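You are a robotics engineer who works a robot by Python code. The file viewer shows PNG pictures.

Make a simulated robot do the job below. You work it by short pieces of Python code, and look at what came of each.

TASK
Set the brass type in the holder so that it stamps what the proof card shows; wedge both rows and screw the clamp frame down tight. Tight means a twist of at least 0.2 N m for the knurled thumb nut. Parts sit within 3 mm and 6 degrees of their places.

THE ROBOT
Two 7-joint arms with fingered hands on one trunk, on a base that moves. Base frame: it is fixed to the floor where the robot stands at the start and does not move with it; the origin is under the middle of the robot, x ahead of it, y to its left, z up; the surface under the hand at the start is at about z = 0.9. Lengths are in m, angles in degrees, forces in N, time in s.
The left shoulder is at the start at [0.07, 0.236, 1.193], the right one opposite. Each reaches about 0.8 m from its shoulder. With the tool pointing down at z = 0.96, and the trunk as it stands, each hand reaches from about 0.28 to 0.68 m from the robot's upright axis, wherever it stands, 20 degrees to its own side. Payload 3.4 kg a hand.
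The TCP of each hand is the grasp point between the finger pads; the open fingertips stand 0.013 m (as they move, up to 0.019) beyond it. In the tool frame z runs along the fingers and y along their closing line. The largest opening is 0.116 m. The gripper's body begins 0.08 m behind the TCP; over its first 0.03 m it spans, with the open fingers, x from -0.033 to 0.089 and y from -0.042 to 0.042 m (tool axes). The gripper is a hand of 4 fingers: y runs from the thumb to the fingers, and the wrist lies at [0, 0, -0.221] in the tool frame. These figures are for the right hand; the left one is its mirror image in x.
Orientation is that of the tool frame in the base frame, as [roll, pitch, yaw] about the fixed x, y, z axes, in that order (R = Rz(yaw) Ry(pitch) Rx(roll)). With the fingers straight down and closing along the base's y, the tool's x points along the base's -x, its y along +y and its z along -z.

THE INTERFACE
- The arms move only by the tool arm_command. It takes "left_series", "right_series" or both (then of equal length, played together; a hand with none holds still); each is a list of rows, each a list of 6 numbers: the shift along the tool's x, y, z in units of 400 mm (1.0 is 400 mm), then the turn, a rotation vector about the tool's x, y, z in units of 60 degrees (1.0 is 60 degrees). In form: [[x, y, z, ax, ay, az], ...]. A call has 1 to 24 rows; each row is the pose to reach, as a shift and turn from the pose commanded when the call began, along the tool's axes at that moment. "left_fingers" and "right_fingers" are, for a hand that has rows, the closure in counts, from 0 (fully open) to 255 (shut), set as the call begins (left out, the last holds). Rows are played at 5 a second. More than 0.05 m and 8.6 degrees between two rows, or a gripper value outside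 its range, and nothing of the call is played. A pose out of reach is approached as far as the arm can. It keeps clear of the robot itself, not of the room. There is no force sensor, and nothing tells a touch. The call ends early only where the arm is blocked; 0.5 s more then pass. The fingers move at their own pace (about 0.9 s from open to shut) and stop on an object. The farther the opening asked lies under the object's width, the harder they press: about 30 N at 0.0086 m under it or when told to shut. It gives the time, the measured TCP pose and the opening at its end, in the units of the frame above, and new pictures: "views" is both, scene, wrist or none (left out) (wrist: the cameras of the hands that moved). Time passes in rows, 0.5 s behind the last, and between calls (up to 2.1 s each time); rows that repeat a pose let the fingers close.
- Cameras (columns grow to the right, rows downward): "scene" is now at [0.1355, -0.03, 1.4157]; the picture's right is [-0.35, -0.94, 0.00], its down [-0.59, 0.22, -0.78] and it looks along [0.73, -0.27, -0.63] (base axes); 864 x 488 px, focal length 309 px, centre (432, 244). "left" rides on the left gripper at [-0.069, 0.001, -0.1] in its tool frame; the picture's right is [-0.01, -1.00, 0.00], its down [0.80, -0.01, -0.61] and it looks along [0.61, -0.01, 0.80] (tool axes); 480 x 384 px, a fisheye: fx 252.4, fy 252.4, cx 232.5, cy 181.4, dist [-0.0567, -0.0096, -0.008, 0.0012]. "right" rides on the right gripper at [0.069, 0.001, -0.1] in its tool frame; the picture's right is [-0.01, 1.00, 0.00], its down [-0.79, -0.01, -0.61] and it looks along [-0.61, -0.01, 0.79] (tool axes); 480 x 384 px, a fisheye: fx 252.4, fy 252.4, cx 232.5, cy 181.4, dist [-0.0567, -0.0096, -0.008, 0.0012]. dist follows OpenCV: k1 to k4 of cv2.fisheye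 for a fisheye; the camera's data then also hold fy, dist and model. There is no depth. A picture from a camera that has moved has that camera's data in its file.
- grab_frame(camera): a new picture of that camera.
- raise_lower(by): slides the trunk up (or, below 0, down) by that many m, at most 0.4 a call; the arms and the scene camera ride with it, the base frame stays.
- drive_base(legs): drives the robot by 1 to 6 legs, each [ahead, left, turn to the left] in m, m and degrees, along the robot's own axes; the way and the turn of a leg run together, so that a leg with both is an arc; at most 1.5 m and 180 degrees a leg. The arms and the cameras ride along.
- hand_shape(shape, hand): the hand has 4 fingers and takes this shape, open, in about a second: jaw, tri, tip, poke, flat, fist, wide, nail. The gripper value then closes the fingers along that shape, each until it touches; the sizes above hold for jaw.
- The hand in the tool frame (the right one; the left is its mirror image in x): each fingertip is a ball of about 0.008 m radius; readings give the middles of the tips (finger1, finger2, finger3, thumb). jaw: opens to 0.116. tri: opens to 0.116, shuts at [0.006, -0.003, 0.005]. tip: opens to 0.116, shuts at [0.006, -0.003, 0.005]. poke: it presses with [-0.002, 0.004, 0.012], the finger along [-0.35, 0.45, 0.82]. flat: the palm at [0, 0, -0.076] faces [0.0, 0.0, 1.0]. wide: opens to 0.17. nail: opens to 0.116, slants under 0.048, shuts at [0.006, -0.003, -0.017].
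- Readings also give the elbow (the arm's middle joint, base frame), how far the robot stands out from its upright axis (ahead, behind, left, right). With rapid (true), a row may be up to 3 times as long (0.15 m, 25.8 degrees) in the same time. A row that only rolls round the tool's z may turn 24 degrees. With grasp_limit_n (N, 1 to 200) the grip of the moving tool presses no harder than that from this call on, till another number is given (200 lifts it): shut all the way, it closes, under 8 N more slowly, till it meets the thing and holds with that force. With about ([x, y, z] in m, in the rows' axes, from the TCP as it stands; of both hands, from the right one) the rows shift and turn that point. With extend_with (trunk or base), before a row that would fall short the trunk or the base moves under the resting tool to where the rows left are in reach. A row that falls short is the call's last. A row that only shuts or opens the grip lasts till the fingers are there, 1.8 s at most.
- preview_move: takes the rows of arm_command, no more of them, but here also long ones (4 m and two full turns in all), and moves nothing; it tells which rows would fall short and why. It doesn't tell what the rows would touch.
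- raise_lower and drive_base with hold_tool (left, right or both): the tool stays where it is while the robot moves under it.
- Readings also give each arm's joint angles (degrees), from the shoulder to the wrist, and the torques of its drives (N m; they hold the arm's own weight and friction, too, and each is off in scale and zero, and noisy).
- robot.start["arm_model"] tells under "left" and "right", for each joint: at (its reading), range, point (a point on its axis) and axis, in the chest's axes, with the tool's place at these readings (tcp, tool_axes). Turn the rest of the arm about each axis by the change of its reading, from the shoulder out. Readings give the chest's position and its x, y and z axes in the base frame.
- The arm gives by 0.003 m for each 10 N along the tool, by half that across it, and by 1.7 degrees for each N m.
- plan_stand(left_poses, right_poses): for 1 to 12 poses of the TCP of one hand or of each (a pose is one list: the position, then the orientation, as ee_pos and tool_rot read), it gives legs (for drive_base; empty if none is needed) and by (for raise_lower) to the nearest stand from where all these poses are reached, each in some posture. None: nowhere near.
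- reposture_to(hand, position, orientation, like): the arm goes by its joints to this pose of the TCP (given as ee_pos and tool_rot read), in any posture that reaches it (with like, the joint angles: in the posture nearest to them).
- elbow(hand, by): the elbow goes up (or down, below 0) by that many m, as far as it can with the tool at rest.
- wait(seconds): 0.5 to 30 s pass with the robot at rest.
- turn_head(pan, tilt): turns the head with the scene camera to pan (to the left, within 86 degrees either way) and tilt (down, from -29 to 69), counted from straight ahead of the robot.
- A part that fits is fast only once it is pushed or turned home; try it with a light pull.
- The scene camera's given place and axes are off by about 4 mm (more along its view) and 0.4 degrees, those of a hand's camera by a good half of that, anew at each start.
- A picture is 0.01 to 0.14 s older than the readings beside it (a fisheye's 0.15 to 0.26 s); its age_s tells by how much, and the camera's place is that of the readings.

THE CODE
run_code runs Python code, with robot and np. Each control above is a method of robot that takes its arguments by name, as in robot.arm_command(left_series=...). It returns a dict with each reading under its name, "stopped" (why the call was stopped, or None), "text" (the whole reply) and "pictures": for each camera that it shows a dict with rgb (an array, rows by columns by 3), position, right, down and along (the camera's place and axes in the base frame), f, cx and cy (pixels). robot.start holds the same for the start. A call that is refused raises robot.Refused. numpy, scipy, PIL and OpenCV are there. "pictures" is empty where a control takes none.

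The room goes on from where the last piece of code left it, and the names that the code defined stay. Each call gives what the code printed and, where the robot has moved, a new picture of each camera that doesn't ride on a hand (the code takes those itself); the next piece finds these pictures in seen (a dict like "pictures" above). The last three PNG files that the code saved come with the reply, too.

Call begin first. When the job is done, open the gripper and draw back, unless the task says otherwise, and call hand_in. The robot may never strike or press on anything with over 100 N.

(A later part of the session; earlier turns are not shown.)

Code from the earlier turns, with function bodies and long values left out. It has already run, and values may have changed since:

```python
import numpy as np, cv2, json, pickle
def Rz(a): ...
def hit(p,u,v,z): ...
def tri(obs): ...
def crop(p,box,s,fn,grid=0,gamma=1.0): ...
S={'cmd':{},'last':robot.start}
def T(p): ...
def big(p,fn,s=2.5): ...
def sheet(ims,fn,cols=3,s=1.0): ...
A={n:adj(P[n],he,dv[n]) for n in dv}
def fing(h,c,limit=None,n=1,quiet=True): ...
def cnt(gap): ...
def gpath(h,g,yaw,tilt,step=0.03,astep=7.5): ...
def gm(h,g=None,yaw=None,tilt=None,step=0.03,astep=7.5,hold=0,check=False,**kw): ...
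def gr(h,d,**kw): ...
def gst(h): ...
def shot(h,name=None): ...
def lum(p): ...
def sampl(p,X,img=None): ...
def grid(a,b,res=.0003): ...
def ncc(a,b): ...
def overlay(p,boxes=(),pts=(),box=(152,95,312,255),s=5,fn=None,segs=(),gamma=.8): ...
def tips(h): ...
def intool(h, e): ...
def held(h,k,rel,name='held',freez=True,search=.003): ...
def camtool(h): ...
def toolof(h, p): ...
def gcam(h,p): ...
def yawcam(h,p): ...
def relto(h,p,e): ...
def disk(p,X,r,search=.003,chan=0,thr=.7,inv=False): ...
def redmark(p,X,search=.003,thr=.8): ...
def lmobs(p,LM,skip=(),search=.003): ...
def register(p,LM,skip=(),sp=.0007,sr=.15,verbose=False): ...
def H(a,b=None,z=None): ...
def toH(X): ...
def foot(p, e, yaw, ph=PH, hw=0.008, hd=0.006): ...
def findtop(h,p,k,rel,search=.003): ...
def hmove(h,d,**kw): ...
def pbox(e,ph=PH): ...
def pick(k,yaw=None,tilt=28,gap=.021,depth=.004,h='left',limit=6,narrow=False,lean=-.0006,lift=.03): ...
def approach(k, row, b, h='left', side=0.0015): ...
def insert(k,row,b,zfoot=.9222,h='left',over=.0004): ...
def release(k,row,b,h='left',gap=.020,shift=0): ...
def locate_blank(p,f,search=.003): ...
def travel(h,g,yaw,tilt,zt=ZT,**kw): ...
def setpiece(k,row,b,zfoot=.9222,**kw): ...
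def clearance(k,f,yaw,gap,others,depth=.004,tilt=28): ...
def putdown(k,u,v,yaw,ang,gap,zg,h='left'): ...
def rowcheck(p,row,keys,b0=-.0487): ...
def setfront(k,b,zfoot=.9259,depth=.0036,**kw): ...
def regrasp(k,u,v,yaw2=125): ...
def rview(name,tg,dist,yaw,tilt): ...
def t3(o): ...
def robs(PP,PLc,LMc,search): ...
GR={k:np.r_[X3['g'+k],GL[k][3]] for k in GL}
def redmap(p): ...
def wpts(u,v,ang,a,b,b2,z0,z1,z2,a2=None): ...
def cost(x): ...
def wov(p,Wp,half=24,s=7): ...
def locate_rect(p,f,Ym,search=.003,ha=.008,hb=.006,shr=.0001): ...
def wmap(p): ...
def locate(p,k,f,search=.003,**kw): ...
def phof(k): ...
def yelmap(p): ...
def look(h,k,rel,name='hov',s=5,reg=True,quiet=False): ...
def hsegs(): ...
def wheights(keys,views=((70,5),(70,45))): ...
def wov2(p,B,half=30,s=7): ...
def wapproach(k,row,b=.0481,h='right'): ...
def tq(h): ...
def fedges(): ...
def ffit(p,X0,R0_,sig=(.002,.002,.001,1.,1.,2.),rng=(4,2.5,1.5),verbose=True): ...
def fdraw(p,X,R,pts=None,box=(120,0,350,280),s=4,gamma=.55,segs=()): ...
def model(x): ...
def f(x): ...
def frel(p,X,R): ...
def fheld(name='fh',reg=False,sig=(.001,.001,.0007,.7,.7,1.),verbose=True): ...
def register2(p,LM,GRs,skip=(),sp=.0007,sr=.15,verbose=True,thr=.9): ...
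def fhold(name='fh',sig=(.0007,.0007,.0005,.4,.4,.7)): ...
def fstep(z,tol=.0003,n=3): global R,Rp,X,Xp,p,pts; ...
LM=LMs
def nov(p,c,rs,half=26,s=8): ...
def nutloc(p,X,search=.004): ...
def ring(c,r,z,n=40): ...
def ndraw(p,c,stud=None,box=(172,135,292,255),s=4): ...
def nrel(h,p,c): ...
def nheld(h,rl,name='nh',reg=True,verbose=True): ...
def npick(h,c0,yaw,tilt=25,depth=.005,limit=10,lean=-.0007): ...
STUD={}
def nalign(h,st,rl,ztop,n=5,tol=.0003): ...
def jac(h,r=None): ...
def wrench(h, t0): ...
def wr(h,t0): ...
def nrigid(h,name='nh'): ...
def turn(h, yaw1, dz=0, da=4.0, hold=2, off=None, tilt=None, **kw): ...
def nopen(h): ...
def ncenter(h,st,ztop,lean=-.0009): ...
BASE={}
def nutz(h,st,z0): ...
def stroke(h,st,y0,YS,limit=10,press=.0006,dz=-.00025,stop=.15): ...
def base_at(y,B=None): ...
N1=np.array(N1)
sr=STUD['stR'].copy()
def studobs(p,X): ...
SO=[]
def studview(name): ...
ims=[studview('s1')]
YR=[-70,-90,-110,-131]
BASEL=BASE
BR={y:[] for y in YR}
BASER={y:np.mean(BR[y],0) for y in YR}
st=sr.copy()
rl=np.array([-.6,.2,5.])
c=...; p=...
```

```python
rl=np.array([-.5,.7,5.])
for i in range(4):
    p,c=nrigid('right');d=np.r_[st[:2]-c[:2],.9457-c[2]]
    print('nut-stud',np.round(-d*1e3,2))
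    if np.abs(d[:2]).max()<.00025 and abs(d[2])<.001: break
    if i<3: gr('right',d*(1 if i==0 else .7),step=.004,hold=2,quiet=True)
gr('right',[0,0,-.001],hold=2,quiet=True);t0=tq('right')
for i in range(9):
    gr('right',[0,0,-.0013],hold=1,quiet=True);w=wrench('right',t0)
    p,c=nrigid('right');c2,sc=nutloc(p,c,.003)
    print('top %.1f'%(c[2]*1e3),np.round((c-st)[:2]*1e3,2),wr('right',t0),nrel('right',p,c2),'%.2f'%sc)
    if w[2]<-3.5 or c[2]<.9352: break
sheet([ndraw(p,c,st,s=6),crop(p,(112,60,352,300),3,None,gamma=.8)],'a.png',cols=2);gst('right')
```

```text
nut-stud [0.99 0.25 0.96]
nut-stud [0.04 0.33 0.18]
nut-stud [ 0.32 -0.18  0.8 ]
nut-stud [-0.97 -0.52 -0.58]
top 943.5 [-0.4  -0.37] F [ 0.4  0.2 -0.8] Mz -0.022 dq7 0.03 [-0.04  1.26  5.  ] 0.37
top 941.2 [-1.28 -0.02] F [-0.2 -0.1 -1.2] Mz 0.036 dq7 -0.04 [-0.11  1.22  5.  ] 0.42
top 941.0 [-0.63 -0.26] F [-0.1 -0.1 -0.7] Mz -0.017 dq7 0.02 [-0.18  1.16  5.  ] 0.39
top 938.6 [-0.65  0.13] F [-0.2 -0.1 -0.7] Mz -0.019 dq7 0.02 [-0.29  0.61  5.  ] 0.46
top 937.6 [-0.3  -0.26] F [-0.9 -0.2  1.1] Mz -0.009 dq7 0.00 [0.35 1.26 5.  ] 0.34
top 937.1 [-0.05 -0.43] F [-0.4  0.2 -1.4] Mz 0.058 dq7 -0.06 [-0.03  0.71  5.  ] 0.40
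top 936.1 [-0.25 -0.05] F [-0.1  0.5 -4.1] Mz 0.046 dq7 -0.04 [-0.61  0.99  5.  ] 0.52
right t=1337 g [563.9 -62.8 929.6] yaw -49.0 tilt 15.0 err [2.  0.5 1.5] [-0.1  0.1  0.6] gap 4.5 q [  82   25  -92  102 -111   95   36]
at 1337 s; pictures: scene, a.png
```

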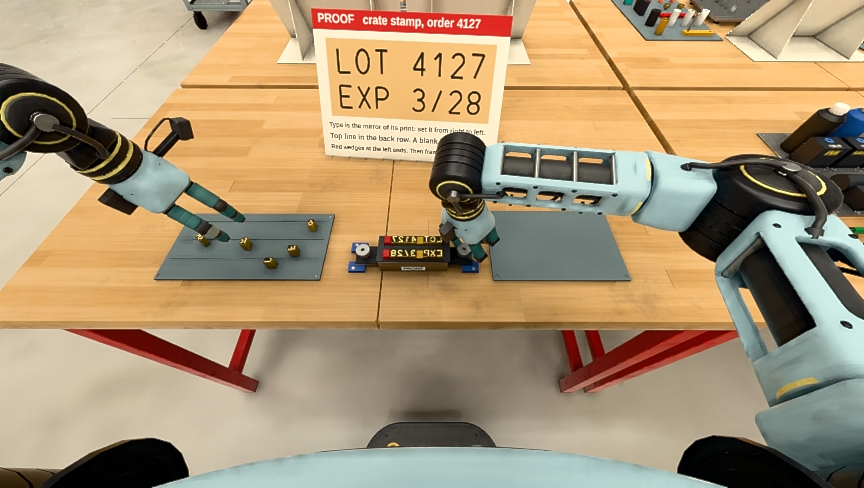

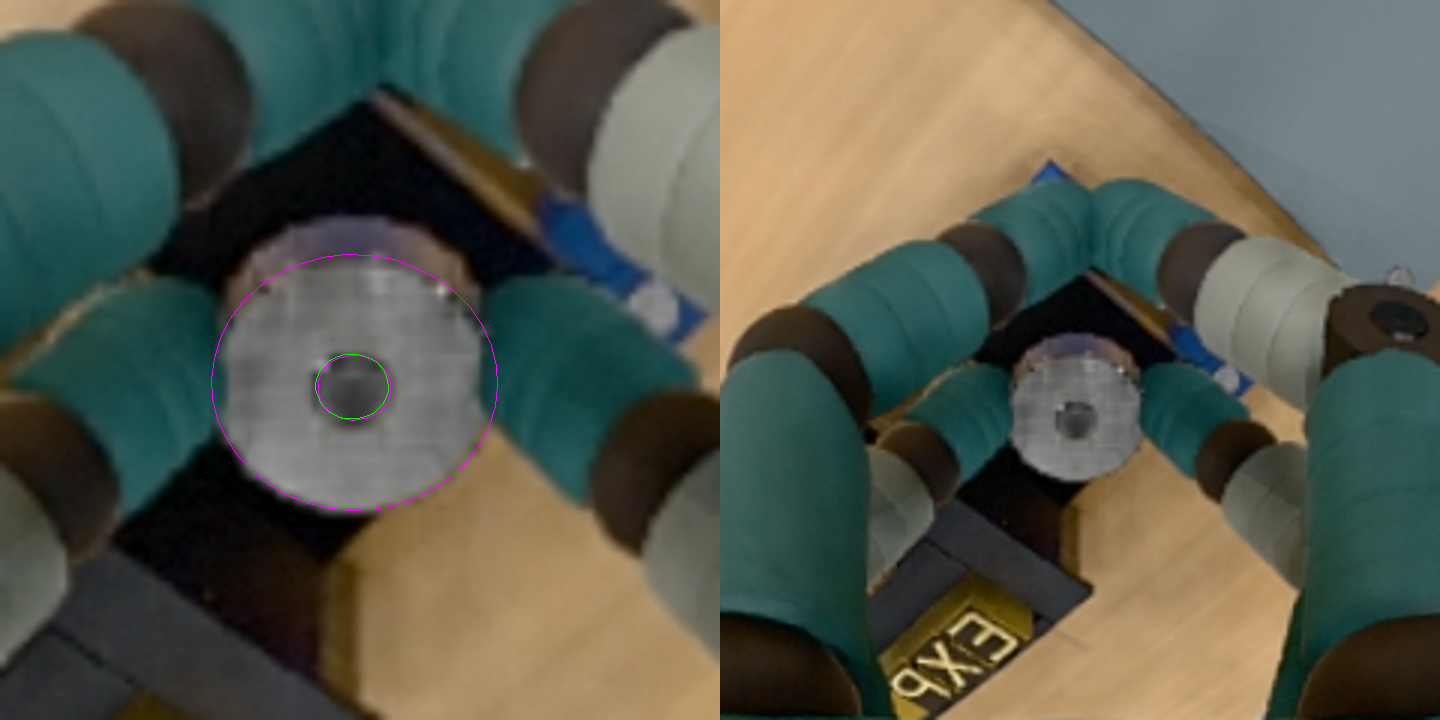

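```python
for y in YR:
    turn('right',y,dz=-.00006);p,c=nrigid('right');c2,sc=nutloc(p,c,.003)
    print(y,wr('right',BASER[y]),'top %.1f'%(c[2]*1e3),np.round((c-st)[:2]*1e3,2),nrel('right',p,c2),'%.2f'%sc)
gst('right')
im1=ndraw(p,c,st,s=6)
nopen('right');gr('right',[0,0,.0004],quiet=True)
turn('right',-110,tilt=6);print(nutz('right',st,.936))
sheet([im1,crop(A['nh'],(112,60,352,300),3,None,gamma=.8)],'a.png',cols=2);gst('right')
```

```text
-70 F [-0.4  0.  -4.4] Mz -0.019 dq7 0.01 top 936.2 [-0.21 -0.59] [-0.77  1.22  5.  ] 0.62
-90 F [-1.9 -1.4 -3. ] Mz -0.014 dq7 -0.02 top 936.1 [-0.56 -0.6 ] [-0.75  1.25  5.  ] 0.51
-110 F [-1.2 -0.5 -3.9] Mz -0.037 dq7 0.01 top 936.0 [-0.76 -0.75] [-1.2   0.97  5.  ] 0.44
-131 F [-0.6 -2.1 -2.7] Mz -0.046 dq7 0.04 top 935.9 [-0.96 -0.79] [-1.49  0.96  5.  ] 0.34
right t=1343 g [563.3 -61.9 929.4] yaw -131.0 tilt 15.0 err [ 1.1 -0.3  0.9] [ 0.2 -0.1  1. ] gap 4.5 q [ 80  20 -89  89 -94 101 109]
(np.float64(0.9357423013998162), array([-1.01,  1.09,  5.81]), np.float32(0.7506025))
right t=1347 g [563.3 -62.2 929.8] yaw -110.0 tilt 6.0 err [ 1.6 -1.3  0.6] [-0.1  0.   0.2] gap 31.5 q [ 80  28 -89  99 -99  94  91]
at 1347 s; pictures: scene, a.png
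```

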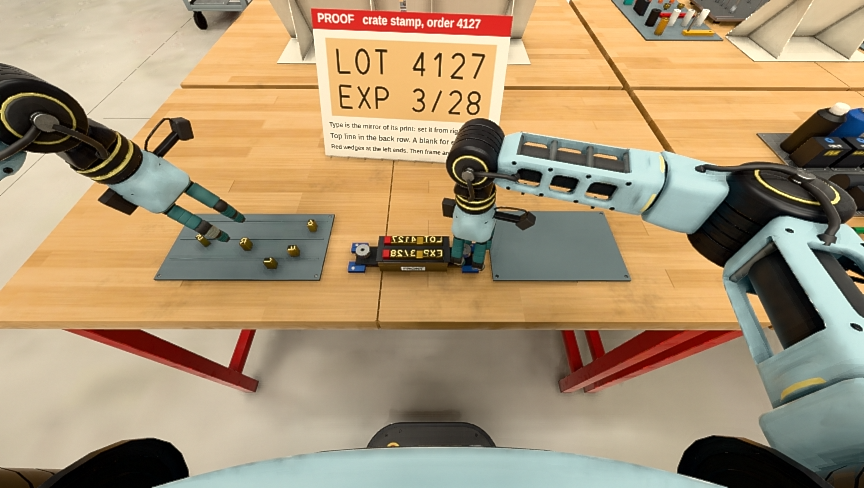

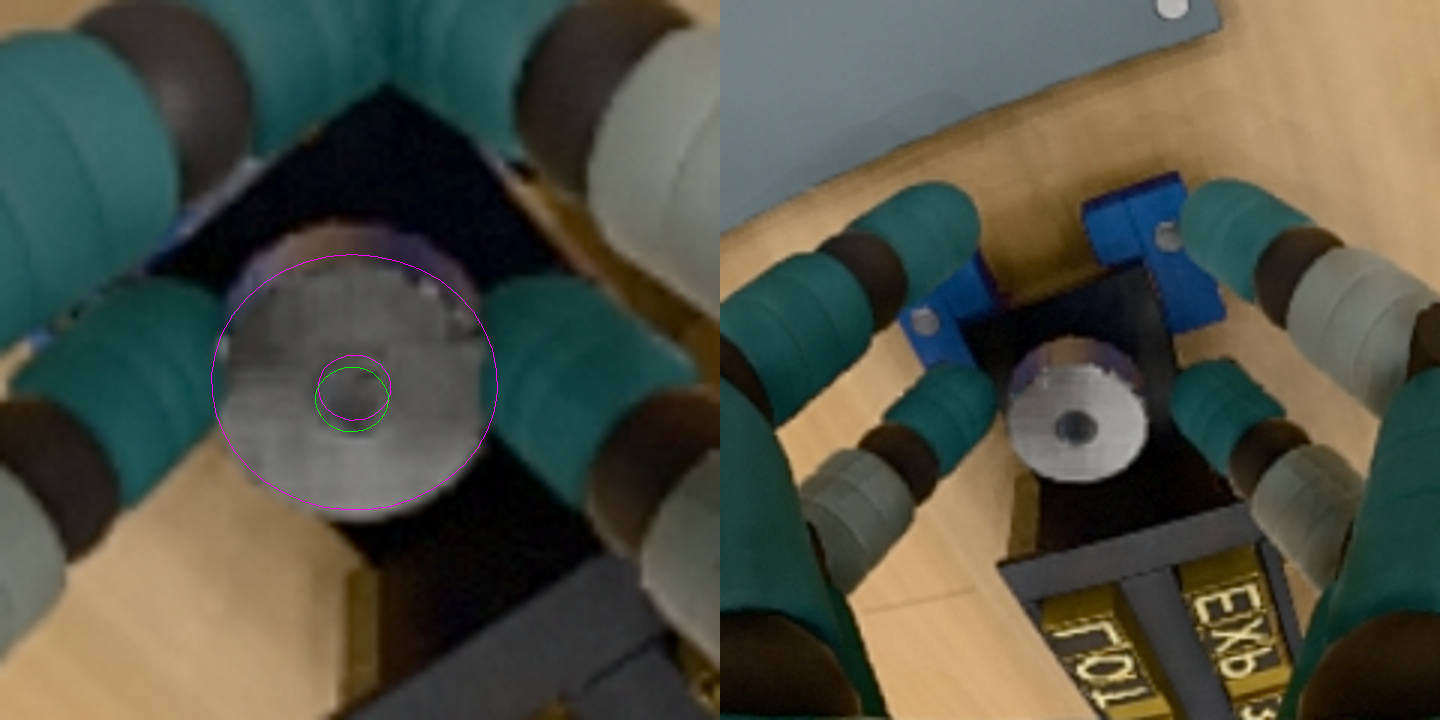

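```python
BASE=BASER;S['nz']=.9357
gr('right',Rz(-110)@np.array([-.0005,.0003,0]),quiet=True)
for i in range(6):
    t=stroke('right',st,-49,YR,dz=-.0002)
    print('stroke',i,t,S['g']['right'])
    if t: break
big(shot('right','nh'),'a.png',2.5)
```

```text
nut top 936.0 stud rel [-0.6   1.13  5.28] 0.81
    -70 F [-1.   1.5  0.6] Mz -0.025 dq7 0.01
    -90 F [-0.1  2.5  1.2] Mz -0.027 dq7 0.03
    -110 F [ 1.1  2.  -1.4] Mz -0.030 dq7 0.03
    -131 F [ 0.9  2.2 -0.5] Mz -0.027 dq7 0.01
stroke 0 False (array([ 0.5637, -0.0615,  0.9296]), -131.0, 6.0)
nut top 935.7 stud rel [-0.19  0.43  6.25] 0.79
    -70 F [ 0.   0.5 -1.2] Mz -0.042 dq7 0.04
    -90 F [-0.7 -0.1 -0.4] Mz -0.013 dq7 -0.00
    -110 F [-0.6  2.1 -2. ] Mz -0.032 dq7 0.01
    -131 F [-1.2  0.5 -0.8] Mz -0.044 dq7 0.01
stroke 1 False (array([ 0.5637, -0.0615,  0.9294]), -131.0, 6.0)
nut top 935.5 stud rel [-0.62  0.55  6.36] 0.80
    -70 F [ 0.3  0.1 -1.3] Mz 0.041 dq7 -0.03
    -90 F [-0.7 -0.2 -0.8] Mz -0.020 dq7 0.01
    -110 F [-0.9 -0.2 -1.1] Mz -0.028 dq7 0.01
    -131 F [-1.   0.3 -0.3] Mz -0.036 dq7 0.01
stroke 2 False (array([ 0.5637, -0.0615,  0.9292]), -131.0, 6.0)
nut top 935.2 stud rel [-0.55  0.74  6.79] 0.80
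    -70 F [-1.2  1.7 -1.8] Mz -0.014 dq7 0.01
    -90 F [-0.1  2.2 -0.7] Mz 0.050 dq7 -0.06
    -110 F [ 1.2  2.1 -1.1] Mz -0.020 dq7 0.03
    -131 F [ 0.8  2.2 -0.2] Mz -0.024 dq7 0.01
stroke 3 False (array([ 0.5637, -0.0615,  0.929 ]), -131.0, 6.0)
nut top 934.9 stud rel [-0.64  0.08  6.62] 0.83
    -70 F [-0.5  0.4 -1.9] Mz -0.032 dq7 0.03
    -90 F [-1.6  0.4 -1.2] Mz -0.010 dq7 -0.02
    -110 F [-0.9  2.  -1.7] Mz -0.026 dq7 -0.00
    -131 F [-1.   1.3 -1.3] Mz -0.037 dq7 -0.00
stroke 4 False (array([ 0.5637, -0.0615,  0.9288]), -131.0, 6.0)
nut top 934.9 stud rel [ 0.58 -0.07  7.19] 0.83
    -70 F [-2.2  0.5 -1.4] Mz -0.029 dq7 -0.00
    -90 F [-1.9  0.8 -0.6] Mz -0.030 dq7 -0.00
    -110 F [-1.4  1.3 -0.8] Mz -0.028 dq7 -0.00
    -131 F [-1.1  1.1 -0.7] Mz -0.027 dq7 -0.01
stroke 5 False (array([ 0.5637, -0.0615,  0.9286]), -131.0, 6.0)
at 1454 s; pictures: scene, a.png
```

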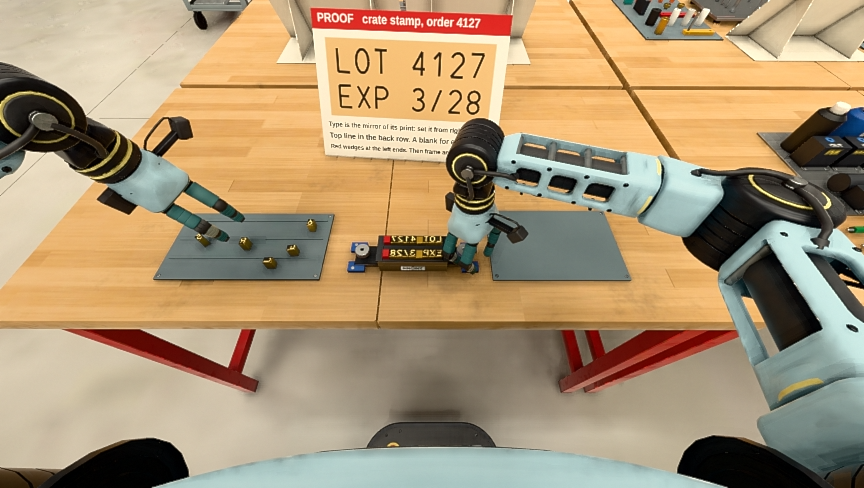

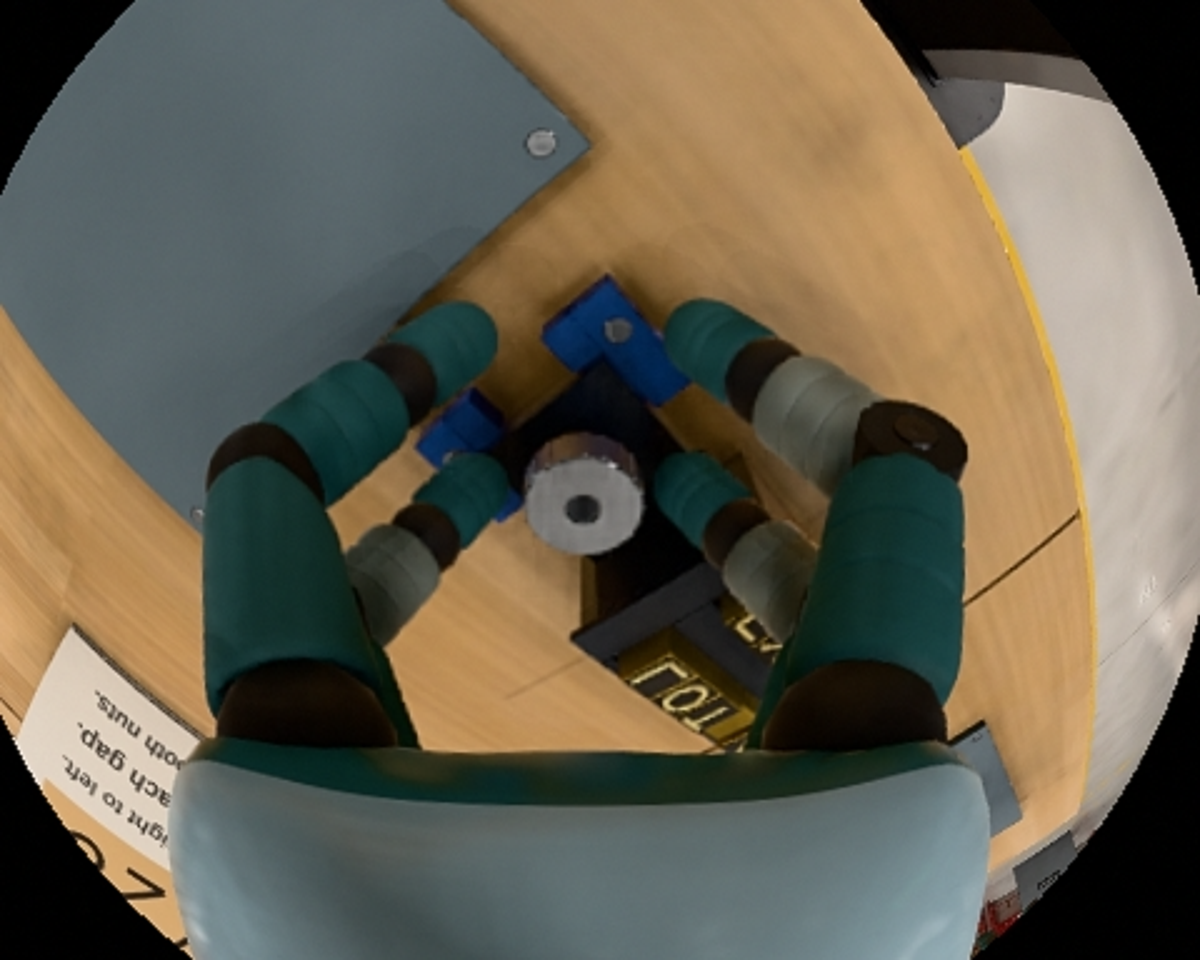

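```python
for i in range(9):
    t=stroke('right',st,-49,YR,dz=-.00015,stop=.11)
    print('stroke',i,t,S['g']['right'])
    if t: break
big(shot('right','nh'),'a.png',2.5)
```

```text
nut top 934.8 stud rel [0.28 0.42 7.17] 0.79
    -70 F [ 0.6  0.7 -0.8] Mz -0.029 dq7 0.04
    -90 F [-1.6  0.7 -0.8] Mz -0.028 dq7 -0.00
    -110 F [-1.4  2.1 -1.7] Mz -0.007 dq7 -0.03
    -131 F [-0.5  1.3 -0.9] Mz -0.033 dq7 0.01
stroke 0 False (array([ 0.5637, -0.0615,  0.9284]), -131.0, 6.0)
nut top 934.4 stud rel [0.84 0.35 6.96] 0.82
    -70 F [-2.2  1.2  0. ] Mz -0.017 dq7 -0.01
    -90 F [-1.8  0.7 -0.6] Mz -0.034 dq7 -0.00
    -110 F [-0.8  2.9 -1.4] Mz -0.022 dq7 -0.01
    -131 F [-1.   2.6 -0.8] Mz -0.013 dq7 -0.03
stroke 1 False (array([ 0.5637, -0.0615,  0.9283]), -131.0, 6.0)
nut top 934.3 stud rel [ 0.25 -0.83  7.77] 0.84
    -70 F [-1.4  0.5 -1.9] Mz -0.038 dq7 0.01
    -90 F [-2.   0.6 -1. ] Mz -0.035 dq7 -0.00
    -110 F [-1.5  2.3 -1.7] Mz -0.020 dq7 -0.02
    -131 F [-2.   2.9 -1.3] Mz -0.023 dq7 -0.04
stroke 2 False (array([ 0.5637, -0.0615,  0.9281]), -131.0, 6.0)
nut top 934.0 stud rel [0.9  0.07 6.8 ] 0.80
    -70 F [-0.6  1.5 -1.9] Mz -0.035 dq7 0.04
    -90 F [-1.2  2.2 -1.2] Mz -0.021 dq7 -0.00
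    -110 F [-1.3  2.1 -2.2] Mz -0.025 dq7 -0.01
    -131 F [-1.   2.1 -1.5] Mz -0.020 dq7 -0.02
stroke 3 False (array([ 0.5637, -0.0615,  0.928 ]), -131.0, 6.0)
nut top 933.9 stud rel [ 0.92 -0.71  7.99] 0.82
    -70 F [-1.5  1.3 -2. ] Mz -0.035 dq7 0.01
    -90 F [-2.2  2.8 -1.7] Mz -0.017 dq7 -0.02
    -110 F [-1.9  3.6 -2.5] Mz -0.031 dq7 -0.02
    -131 F [-0.1  2.5 -1.4] Mz -0.036 dq7 -0.00
stroke 4 False (array([ 0.5637, -0.0615,  0.9278]), -131.0, 6.0)
nut top 933.8 stud rel [0.34 0.38 7.27] 0.83
    -70 F [-0.2  2.1 -2.3] Mz -0.014 dq7 0.03
    -90 F [-0.5  3.1 -1.4] Mz -0.026 dq7 0.01
    -110 F [ 0.1  3.7 -2.2] Mz -0.039 dq7 0.01
    -131 F [ 0.3  4.  -1.2] Mz -0.013 dq7 -0.03
stroke 5 False (array([ 0.5637, -0.0615,  0.9277]), -131.0, 6.0)
nut top 933.5 stud rel [ 0.51 -0.09  7.74] 0.86
    -70 F [-2.4  1.6 -2.1] Mz -0.027 dq7 -0.00
    -90 F [-1.7  2.7 -1. ] Mz -0.019 dq7 -0.01
    -110 F [-0.9  3.8 -2.2] Mz 0.026 dq7 -0.07
    -131 F [ 0.1  3.4 -0.9] Mz -0.042 dq7 -0.00
stroke 6 False (array([ 0.5637, -0.0615,  0.9275]), -131.0, 6.0)
nut top 933.2 stud rel [ 1.08 -0.49  7.45] 0.77
    -70 F [-1.5  2.8 -2.3] Mz -0.030 dq7 0.03
    -90 F [-1.7  4.6 -1.3] Mz -0.028 dq7 -0.00
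    -110 F [-1.2  5.4 -2.1] Mz -0.021 dq7 -0.03
    -131 F [ 0.4  5.3 -1.2] Mz -0.024 dq7 -0.03
stroke 7 False (array([ 0.5637, -0.0615,  0.9274]), -131.0, 6.0)
nut top 932.9 stud rel [ 1.24 -0.8   7.75] 0.80
    -70 F [-1.   3.7 -1.9] Mz -0.026 dq7 0.04
    -90 F [-0.9  4.6 -1. ] Mz -0.022 dq7 0.01
    -110 F [ 0.7  4.8 -2. ] Mz -0.009 dq7 -0.01
    -131 F [ 1.3  4.8 -0.9] Mz -0.025 dq7 -0.01
stroke 8 False (array([ 0.5637, -0.0615,  0.9272]), -131.0, 6.0)
at 1619 s; pictures: scene, a.png
```

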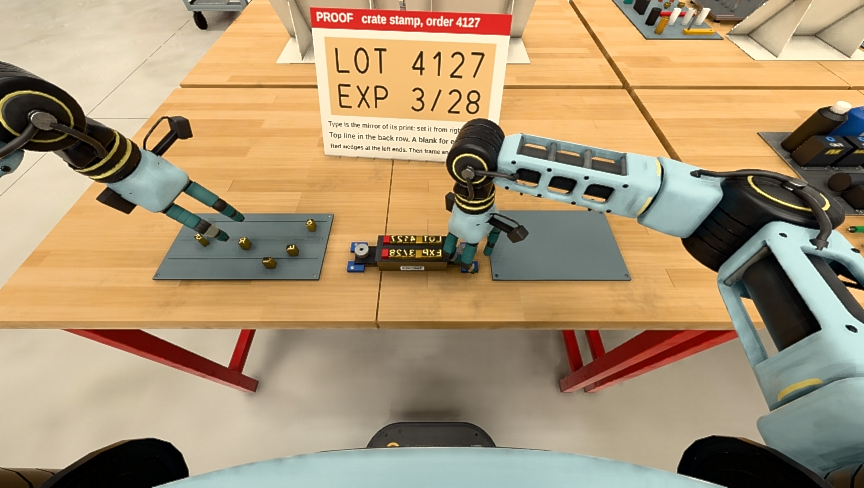

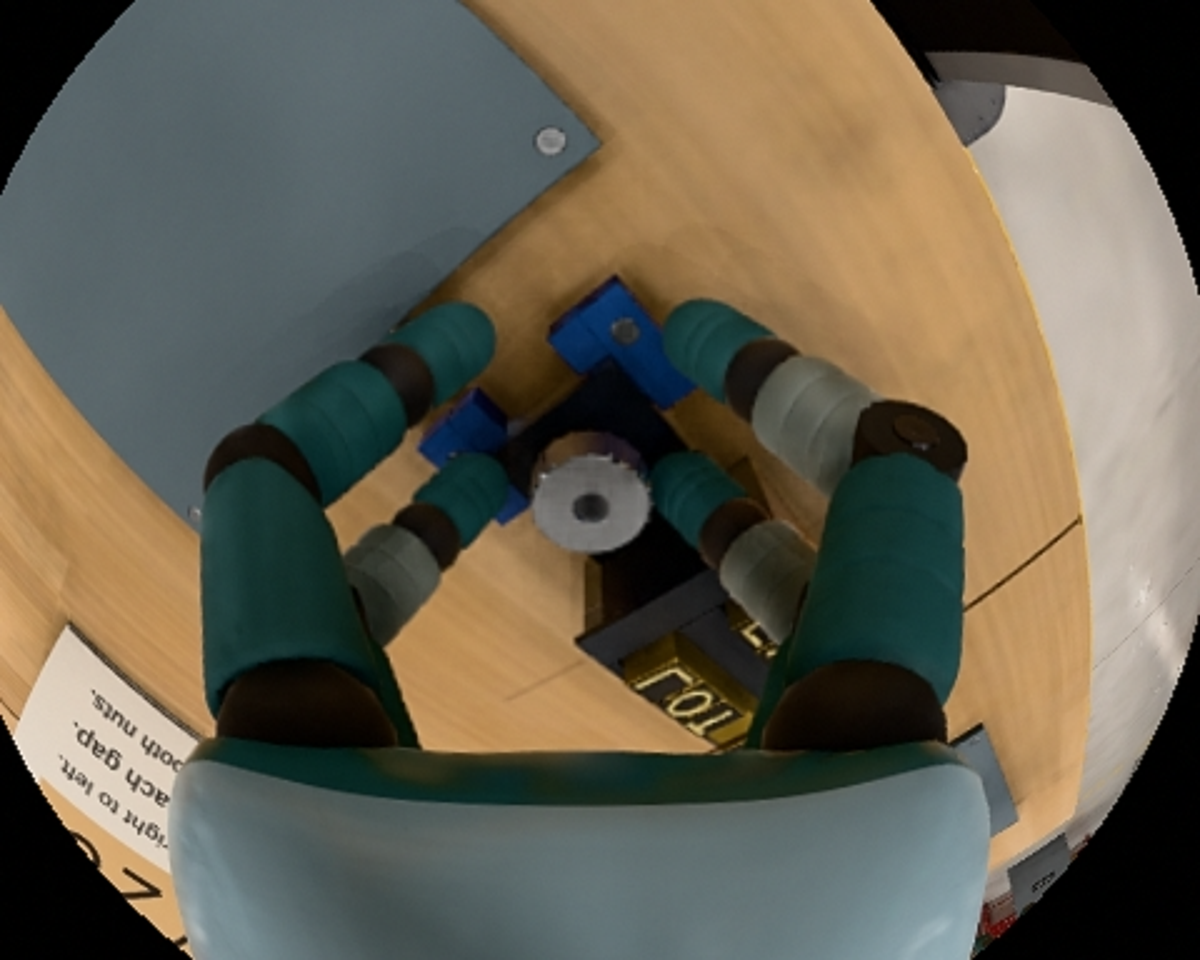

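```python
def recentre(h,st,ym,tg=(-.3,.6,5.5),n=2):
    turn(h,ym,da=7)
    for i in range(n):
        z,r,sc=nutz(h,st,S['nz']);S['nz']=z;e=r-np.array(tg);print('  centre top %.1f'%(z*1e3),r,'%.2f'%sc)
        assert sc>.6 and np.abs(e).max()<4
        if np.abs(e[:2]).max()<.6 and abs(e[2])<.9: break
        gr(h,.75*Rz(S['g'][h][1])@e/1e3,hold=2,quiet=True)
for i in range(5):
    recentre('right',st,-90)
    t=stroke('right',st,-49,YR,press=0,dz=-.00015,stop=.11)
    print('stroke',i,t,S['g']['right'])
    if t: break
big(shot('right','nh'),'a.png',2.5)
```

```text
centre top 932.9 [ 1.74 -0.84  7.68] 0.80
  centre top 932.9 [ 0.01 -0.06  6.68] 0.82
nut top 932.8 stud rel [-0.33  0.94  5.57] 0.80
    -70 F [1.6 0.8 1.1] Mz -0.025 dq7 0.07
    -90 F [ 1.7 -0.1  2.1] Mz -0.035 dq7 0.07
    -110 F [ 1.4 -0.3 -1. ] Mz -0.022 dq7 0.04
    -131 F [ 1.9 -1.3  1.6] Mz -0.029 dq7 0.07
stroke 0 False (array([ 0.5621, -0.0633,  0.9296]), -131.0, 6.0)
  centre top 932.6 [-0.26  1.15  5.4 ] 0.80
nut top 932.6 stud rel [-0.47  0.44  5.98] 0.77
    -70 F [-1.1 -1.1  1. ] Mz -0.030 dq7 0.01
    -90 F [-0.5  0.3  0.3] Mz -0.026 dq7 0.01
    -110 F [0.6 0.1 1.4] Mz 0.004 dq7 0.01
    -131 F [0.5 0.  2.1] Mz -0.045 dq7 0.04
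stroke 1 False (array([ 0.5621, -0.0633,  0.9294]), -131.0, 6.0)
  centre top 932.6 [-0.02  0.09  5.53] 0.85
nut top 932.5 stud rel [0.07 0.39 5.46] 0.79
    -70 F [-1.6  0.9 -1.2] Mz -0.042 dq7 0.01
    -90 F [-0.4  2.5 -0.2] Mz -0.071 dq7 0.07
    -110 F [ 1.2 -0.  -0.8] Mz -0.073 dq7 0.10
    -131 F [-0.5  0.5 -0.3] Mz -0.117 dq7 0.10
stroke 2 True (array([ 0.5621, -0.0633,  0.9293]), -131.0, 6.0)
at 1673 s; pictures: scene, a.png
```

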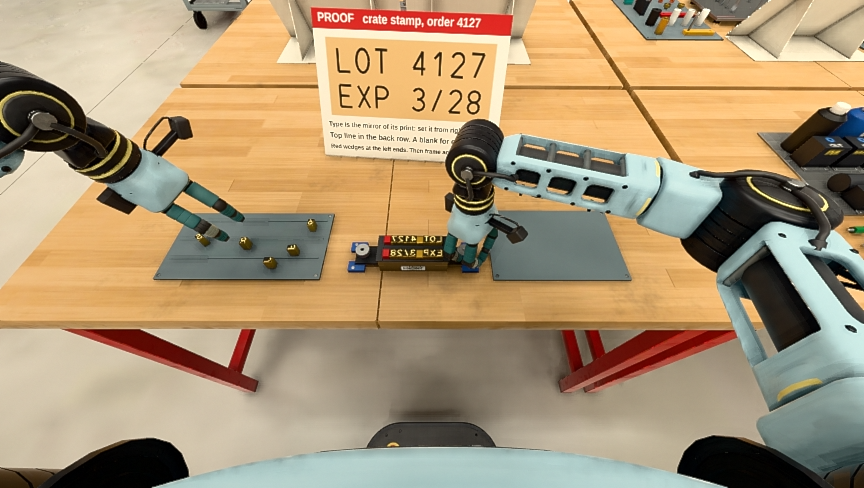

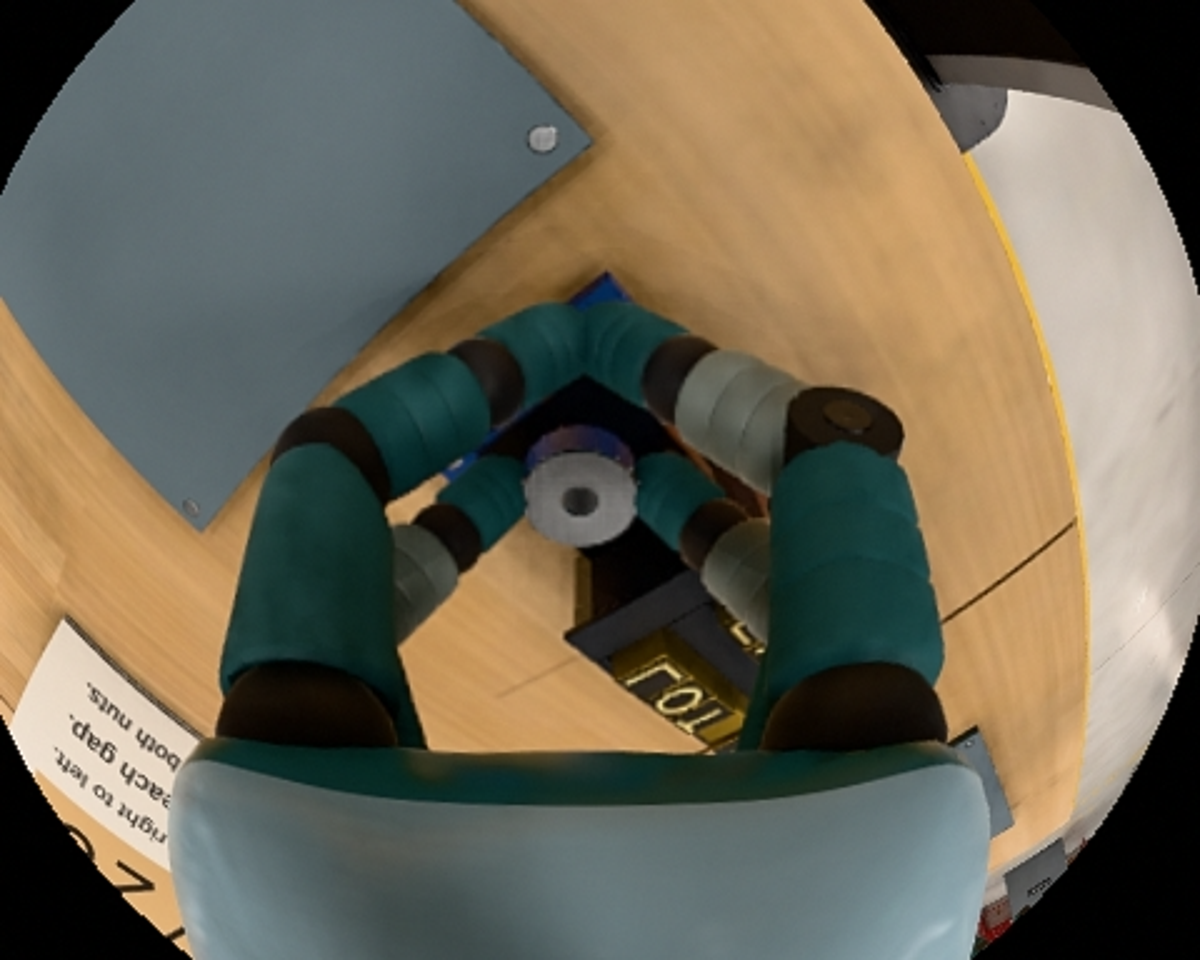

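```python
def tighten(h,st,ym,y0,y1,goal=.32,da=5):
    recentre(h,st,ym,tg=(0,.6,5.2));turn(h,y0,da=7,hold=1)
    fing(h,255,limit=35,n=5);pm=0;log=[]
    for y in np.arange(y0-da,y1-.1,-da):
        turn(h,y);m=-wrench(h,base_at(y))[5];log.append(round(m,3));print(' ',y,wr(h,base_at(y)))
        if m>goal: return 'tight',log
        if m<pm-.1: return 'slip',log
        pm=m
    return 'end',log
nopen('right')
res=tighten('right',st,-90,-50,-130);print(res)
big(shot('right','nh'),'a.png',2.5)
```

```text
centre top 932.4 [0.43 0.58 6.18] 0.84
  centre top 932.4 [ 0.26 -0.06  5.59] 0.82
  -55.0 F [-1.8  3.3  0.5] Mz -0.087 dq7 0.10
  -60.0 F [-2.   4.7  0.8] Mz -0.123 dq7 0.14
  -65.0 F [-1.4  4.4  0.9] Mz -0.143 dq7 0.16
  -70.0 F [-1.2  5.4  0.6] Mz -0.170 dq7 0.18
  -75.0 F [-1.4  4.4  0.7] Mz -0.149 dq7 0.15
  -80.0 F [0.3 6.1 0.4] Mz -0.190 dq7 0.22
  -85.0 F [-0.6  5.1  0.6] Mz -0.190 dq7 0.18
  -90.0 F [1.3 6.1 1.9] Mz -0.241 dq7 0.27
  -95.0 F [1.  6.2 1.3] Mz -0.236 dq7 0.24
  -100.0 F [2.  6.3 0.3] Mz -0.247 dq7 0.27
  -105.0 F [ 3.4  6.3 -0.7] Mz -0.261 dq7 0.30
  -110.0 F [4.6 6.9 0.7] Mz -0.282 dq7 0.33
  -115.0 F [4.2 6.3 0.4] Mz -0.302 dq7 0.33
  -120.0 F [5.  6.6 0.2] Mz -0.307 dq7 0.33
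  -125.0 F [5.8 6.2 0.9] Mz -0.313 dq7 0.34
  -130.0 F [9.3 9.  1.5] Mz -0.040 dq7 0.07
('slip', [np.float64(0.087), np.float64(0.123), np.float64(0.143), np.float64(0.17), np.float64(0.149), np.float64(0.19), np.float64(0.19), np.float64(0.241), np.float64(0.236), np.float64(0.247), np.float64(0.261), np.float64(0.282), np.float64(0.302), np.float64(0.307), np.float64(0.313), np.float64(0.04)])
at 1699 s; pictures: scene, a.png
```

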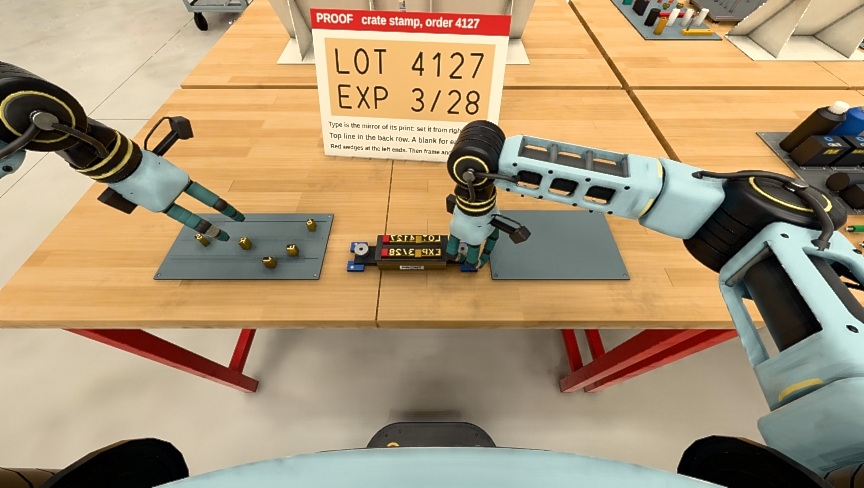

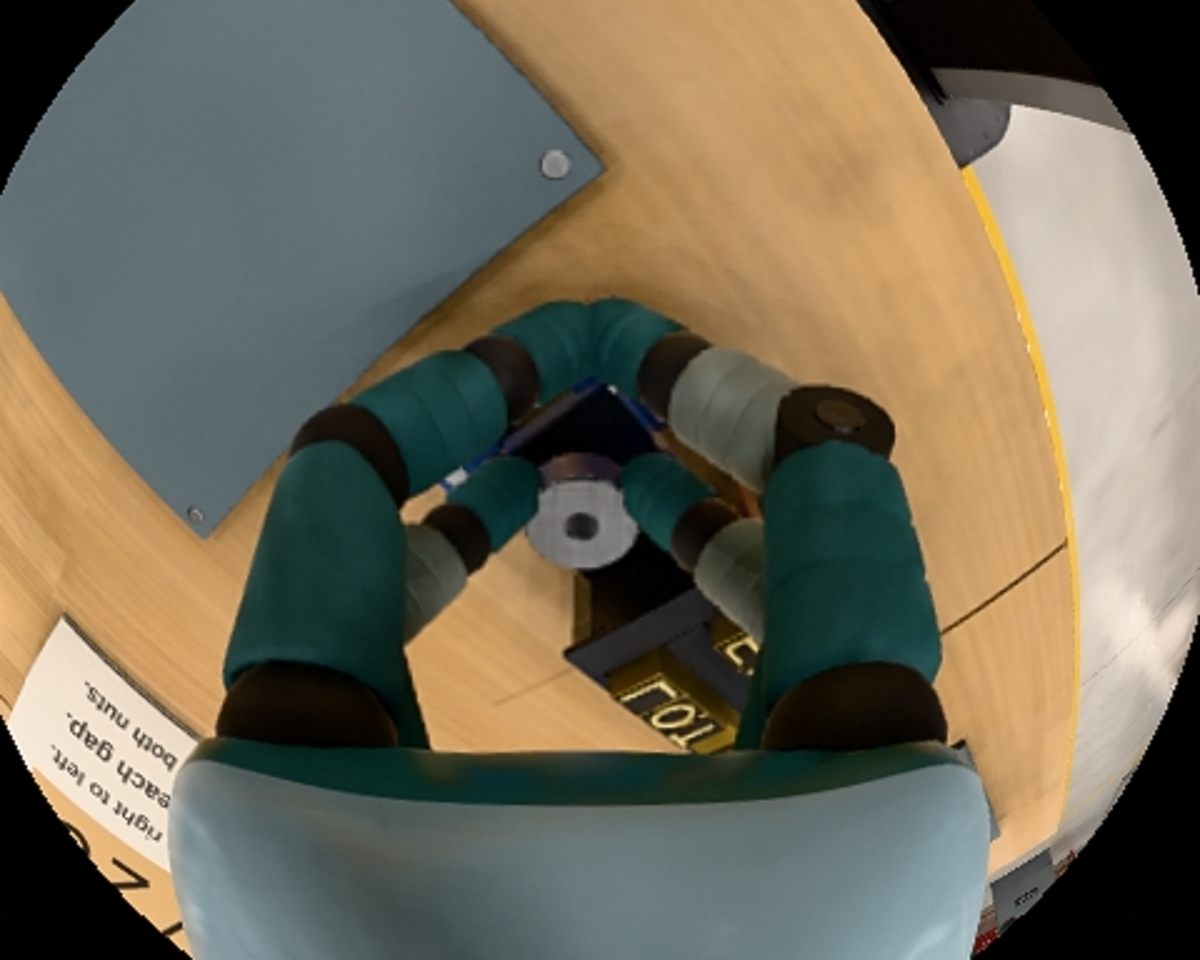

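```python
nopen('right')
recentre('right',st,-90,tg=(.5,.6,5.2),n=3);turn('right',-72,da=6,hold=1)
print(nutz('right',st,S['nz']))
fing('right',255,limit=35,n=5);pm=0
ims=[crop(shot('right','nh'),(152,110,312,260),4,None,gamma=.8)]
for y in np.arange(-76,-115,-4):
    turn('right',y);m=-wrench('right',base_at(y))[5];print(' ',y,wr('right',base_at(y)))
    if m>.305 or m<pm-.1: break
    pm=m
ims.append(crop(shot('right','nh'),(152,110,312,260),4,None,gamma=.8));sheet(ims,'a.png',cols=2)
```

```text
centre top 932.9 [-0.86  0.3   5.51] 0.81
  centre top 932.8 [-0.02  0.64  4.99] 0.82
(np.float64(0.9326063222924964), array([0.71, 0.42, 5.48]), np.float32(0.8419679))
  -76 F [-0.8  0.4  1. ] Mz -0.200 dq7 0.18
  -80 F [-0.5  0.5 -0.9] Mz -0.346 dq7 0.34
at 1711 s; pictures: scene, a.png
```

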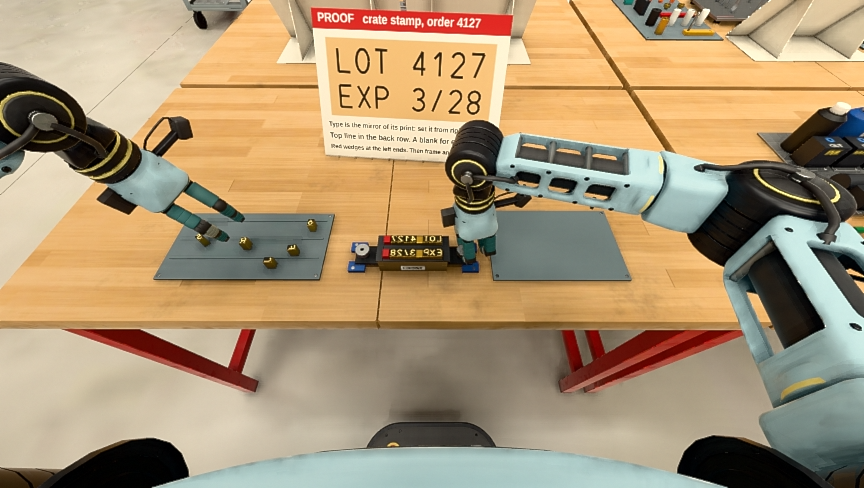

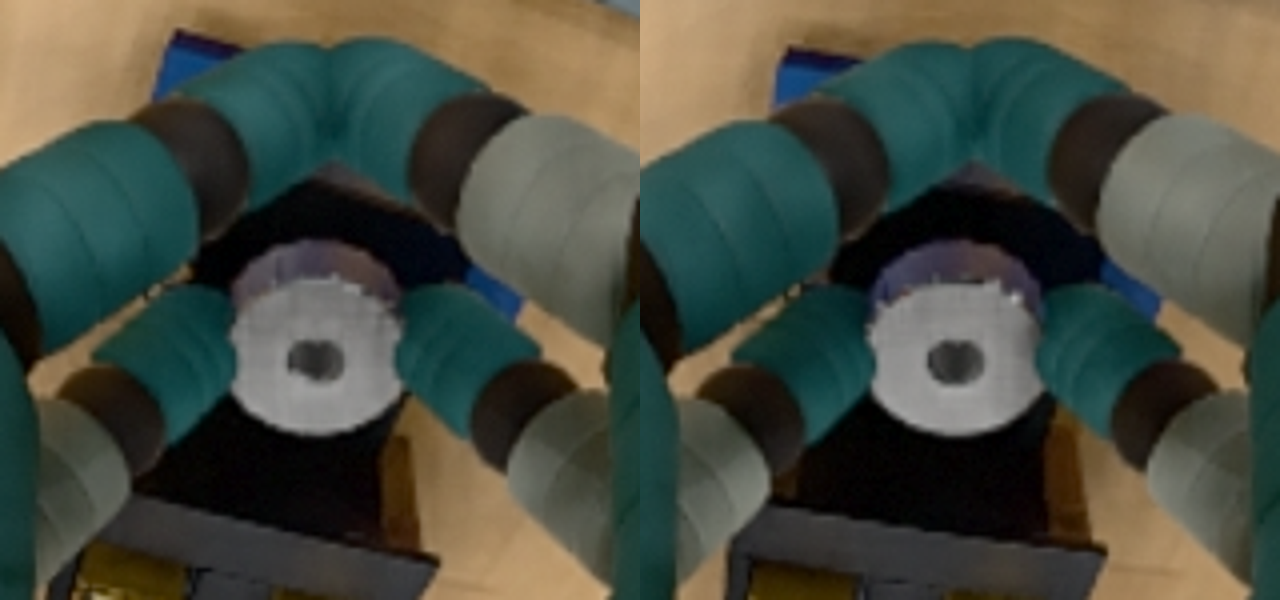

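```python
nopen('right')
gr('right',[0,0,.012],step=.004,quiet=True);gr('right',[0,0,.055],step=.015,hold=1,quiet=True)
stl=STUD['stL'].copy();BASE={y:np.r_[v[:6],.045] for y,v in BASEL.items()}
gm('right',[.565,.03,.995],10,6,check=True,quiet=True)
gm('right',[stl[0],stl[1],.995],90,6,check=True,quiet=True)
gm('right',[stl[0],stl[1],.948],step=.012,hold=2)
S['nz']=.9315
for i in range(2):
    z,r,sc=nutz('right',stl,.9315);print(z,r,sc);assert sc>.6 and np.abs(r[:2]).max()<6
    gr('right',Rz(90)@np.r_[r[:2]-[.3,.6],0]/1e3*.85,hold=2,quiet=True)
z,r,sc=nutz('right',stl,.9315);print(z,r,sc)
big(A['nh'],'a.png',2.5)
```

```text
right t=1722 g [567.5 128.9 948. ] yaw 90.0 tilt 6.0 err [ 1.8  1.1 -2.8] [-0.3  0.1  0.6] gap 32.6 q [  83  -11  -90   62  -94   82 -108]
0.931007301543893 [ -1.45  -0.15 -15.11] 0.900857
0.9309112824089174 [ -0.54   0.41 -13.64] 0.876246
0.9311175391239337 [  0.55   1.54 -14.03] 0.8710781
at 1723 s; pictures: scene, a.png
```

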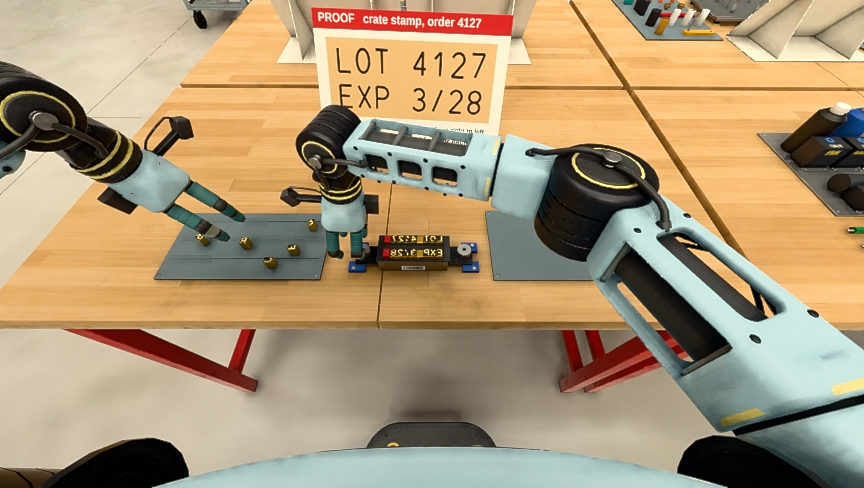

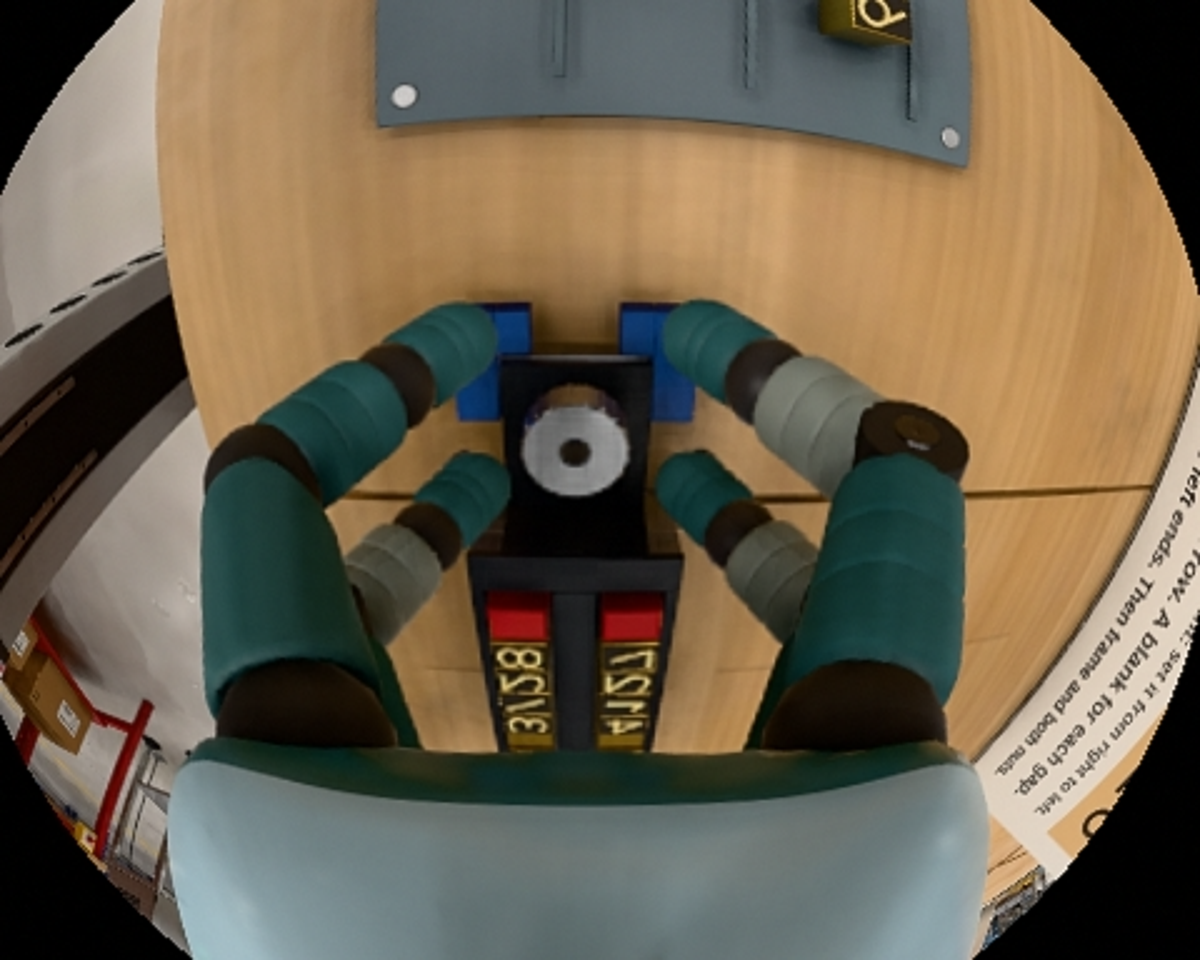

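```python
gr('right',Rz(90)@np.r_[r[:2]-[.3,.6],0]/1e3*.7,quiet=True)
gr('right',[0,0,-.0178],step=.006,hold=2,quiet=True)
recentre('right',stl,91,tg=(.5,.6,5.2),n=3);turn('right',104,da=6,hold=1);turn('right',100,hold=1)
t100=tq('right');print('free',t100)
def b2(y): return np.r_[t100[:6],.045]
fing('right',255,limit=35,n=5);pm=0
ims=[crop(shot('right','nh'),(152,110,312,260),4,None,gamma=.8)]
for y in np.arange(96,60,-4):
    turn('right',y);m=-wrench('right',b2(y))[5];print(' ',y,wr('right',b2(y)))
    if m>.31 or m<pm-.1: break
    pm=m
ims.append(crop(shot('right','nh'),(152,110,312,260),4,None,gamma=.8));sheet(ims,'a.png',cols=2)
```

```text
centre top 931.0 [1.15 0.28 3.18] 0.84
  centre top 931.0 [0.96 0.44 4.69] 0.84
free [12.32 -0.75  5.35  0.79 -0.02 -0.11  0.03]
  96 F [-0.7  3.6  2.5] Mz -0.061 dq7 0.07
  92 F [0.1 5.7 1. ] Mz -0.086 dq7 0.07
  88 F [1.3 7.5 0.5] Mz -0.250 dq7 0.23
  84 F [1.9 7.9 1.6] Mz -0.331 dq7 0.30
at 1738 s; pictures: scene, a.png
```

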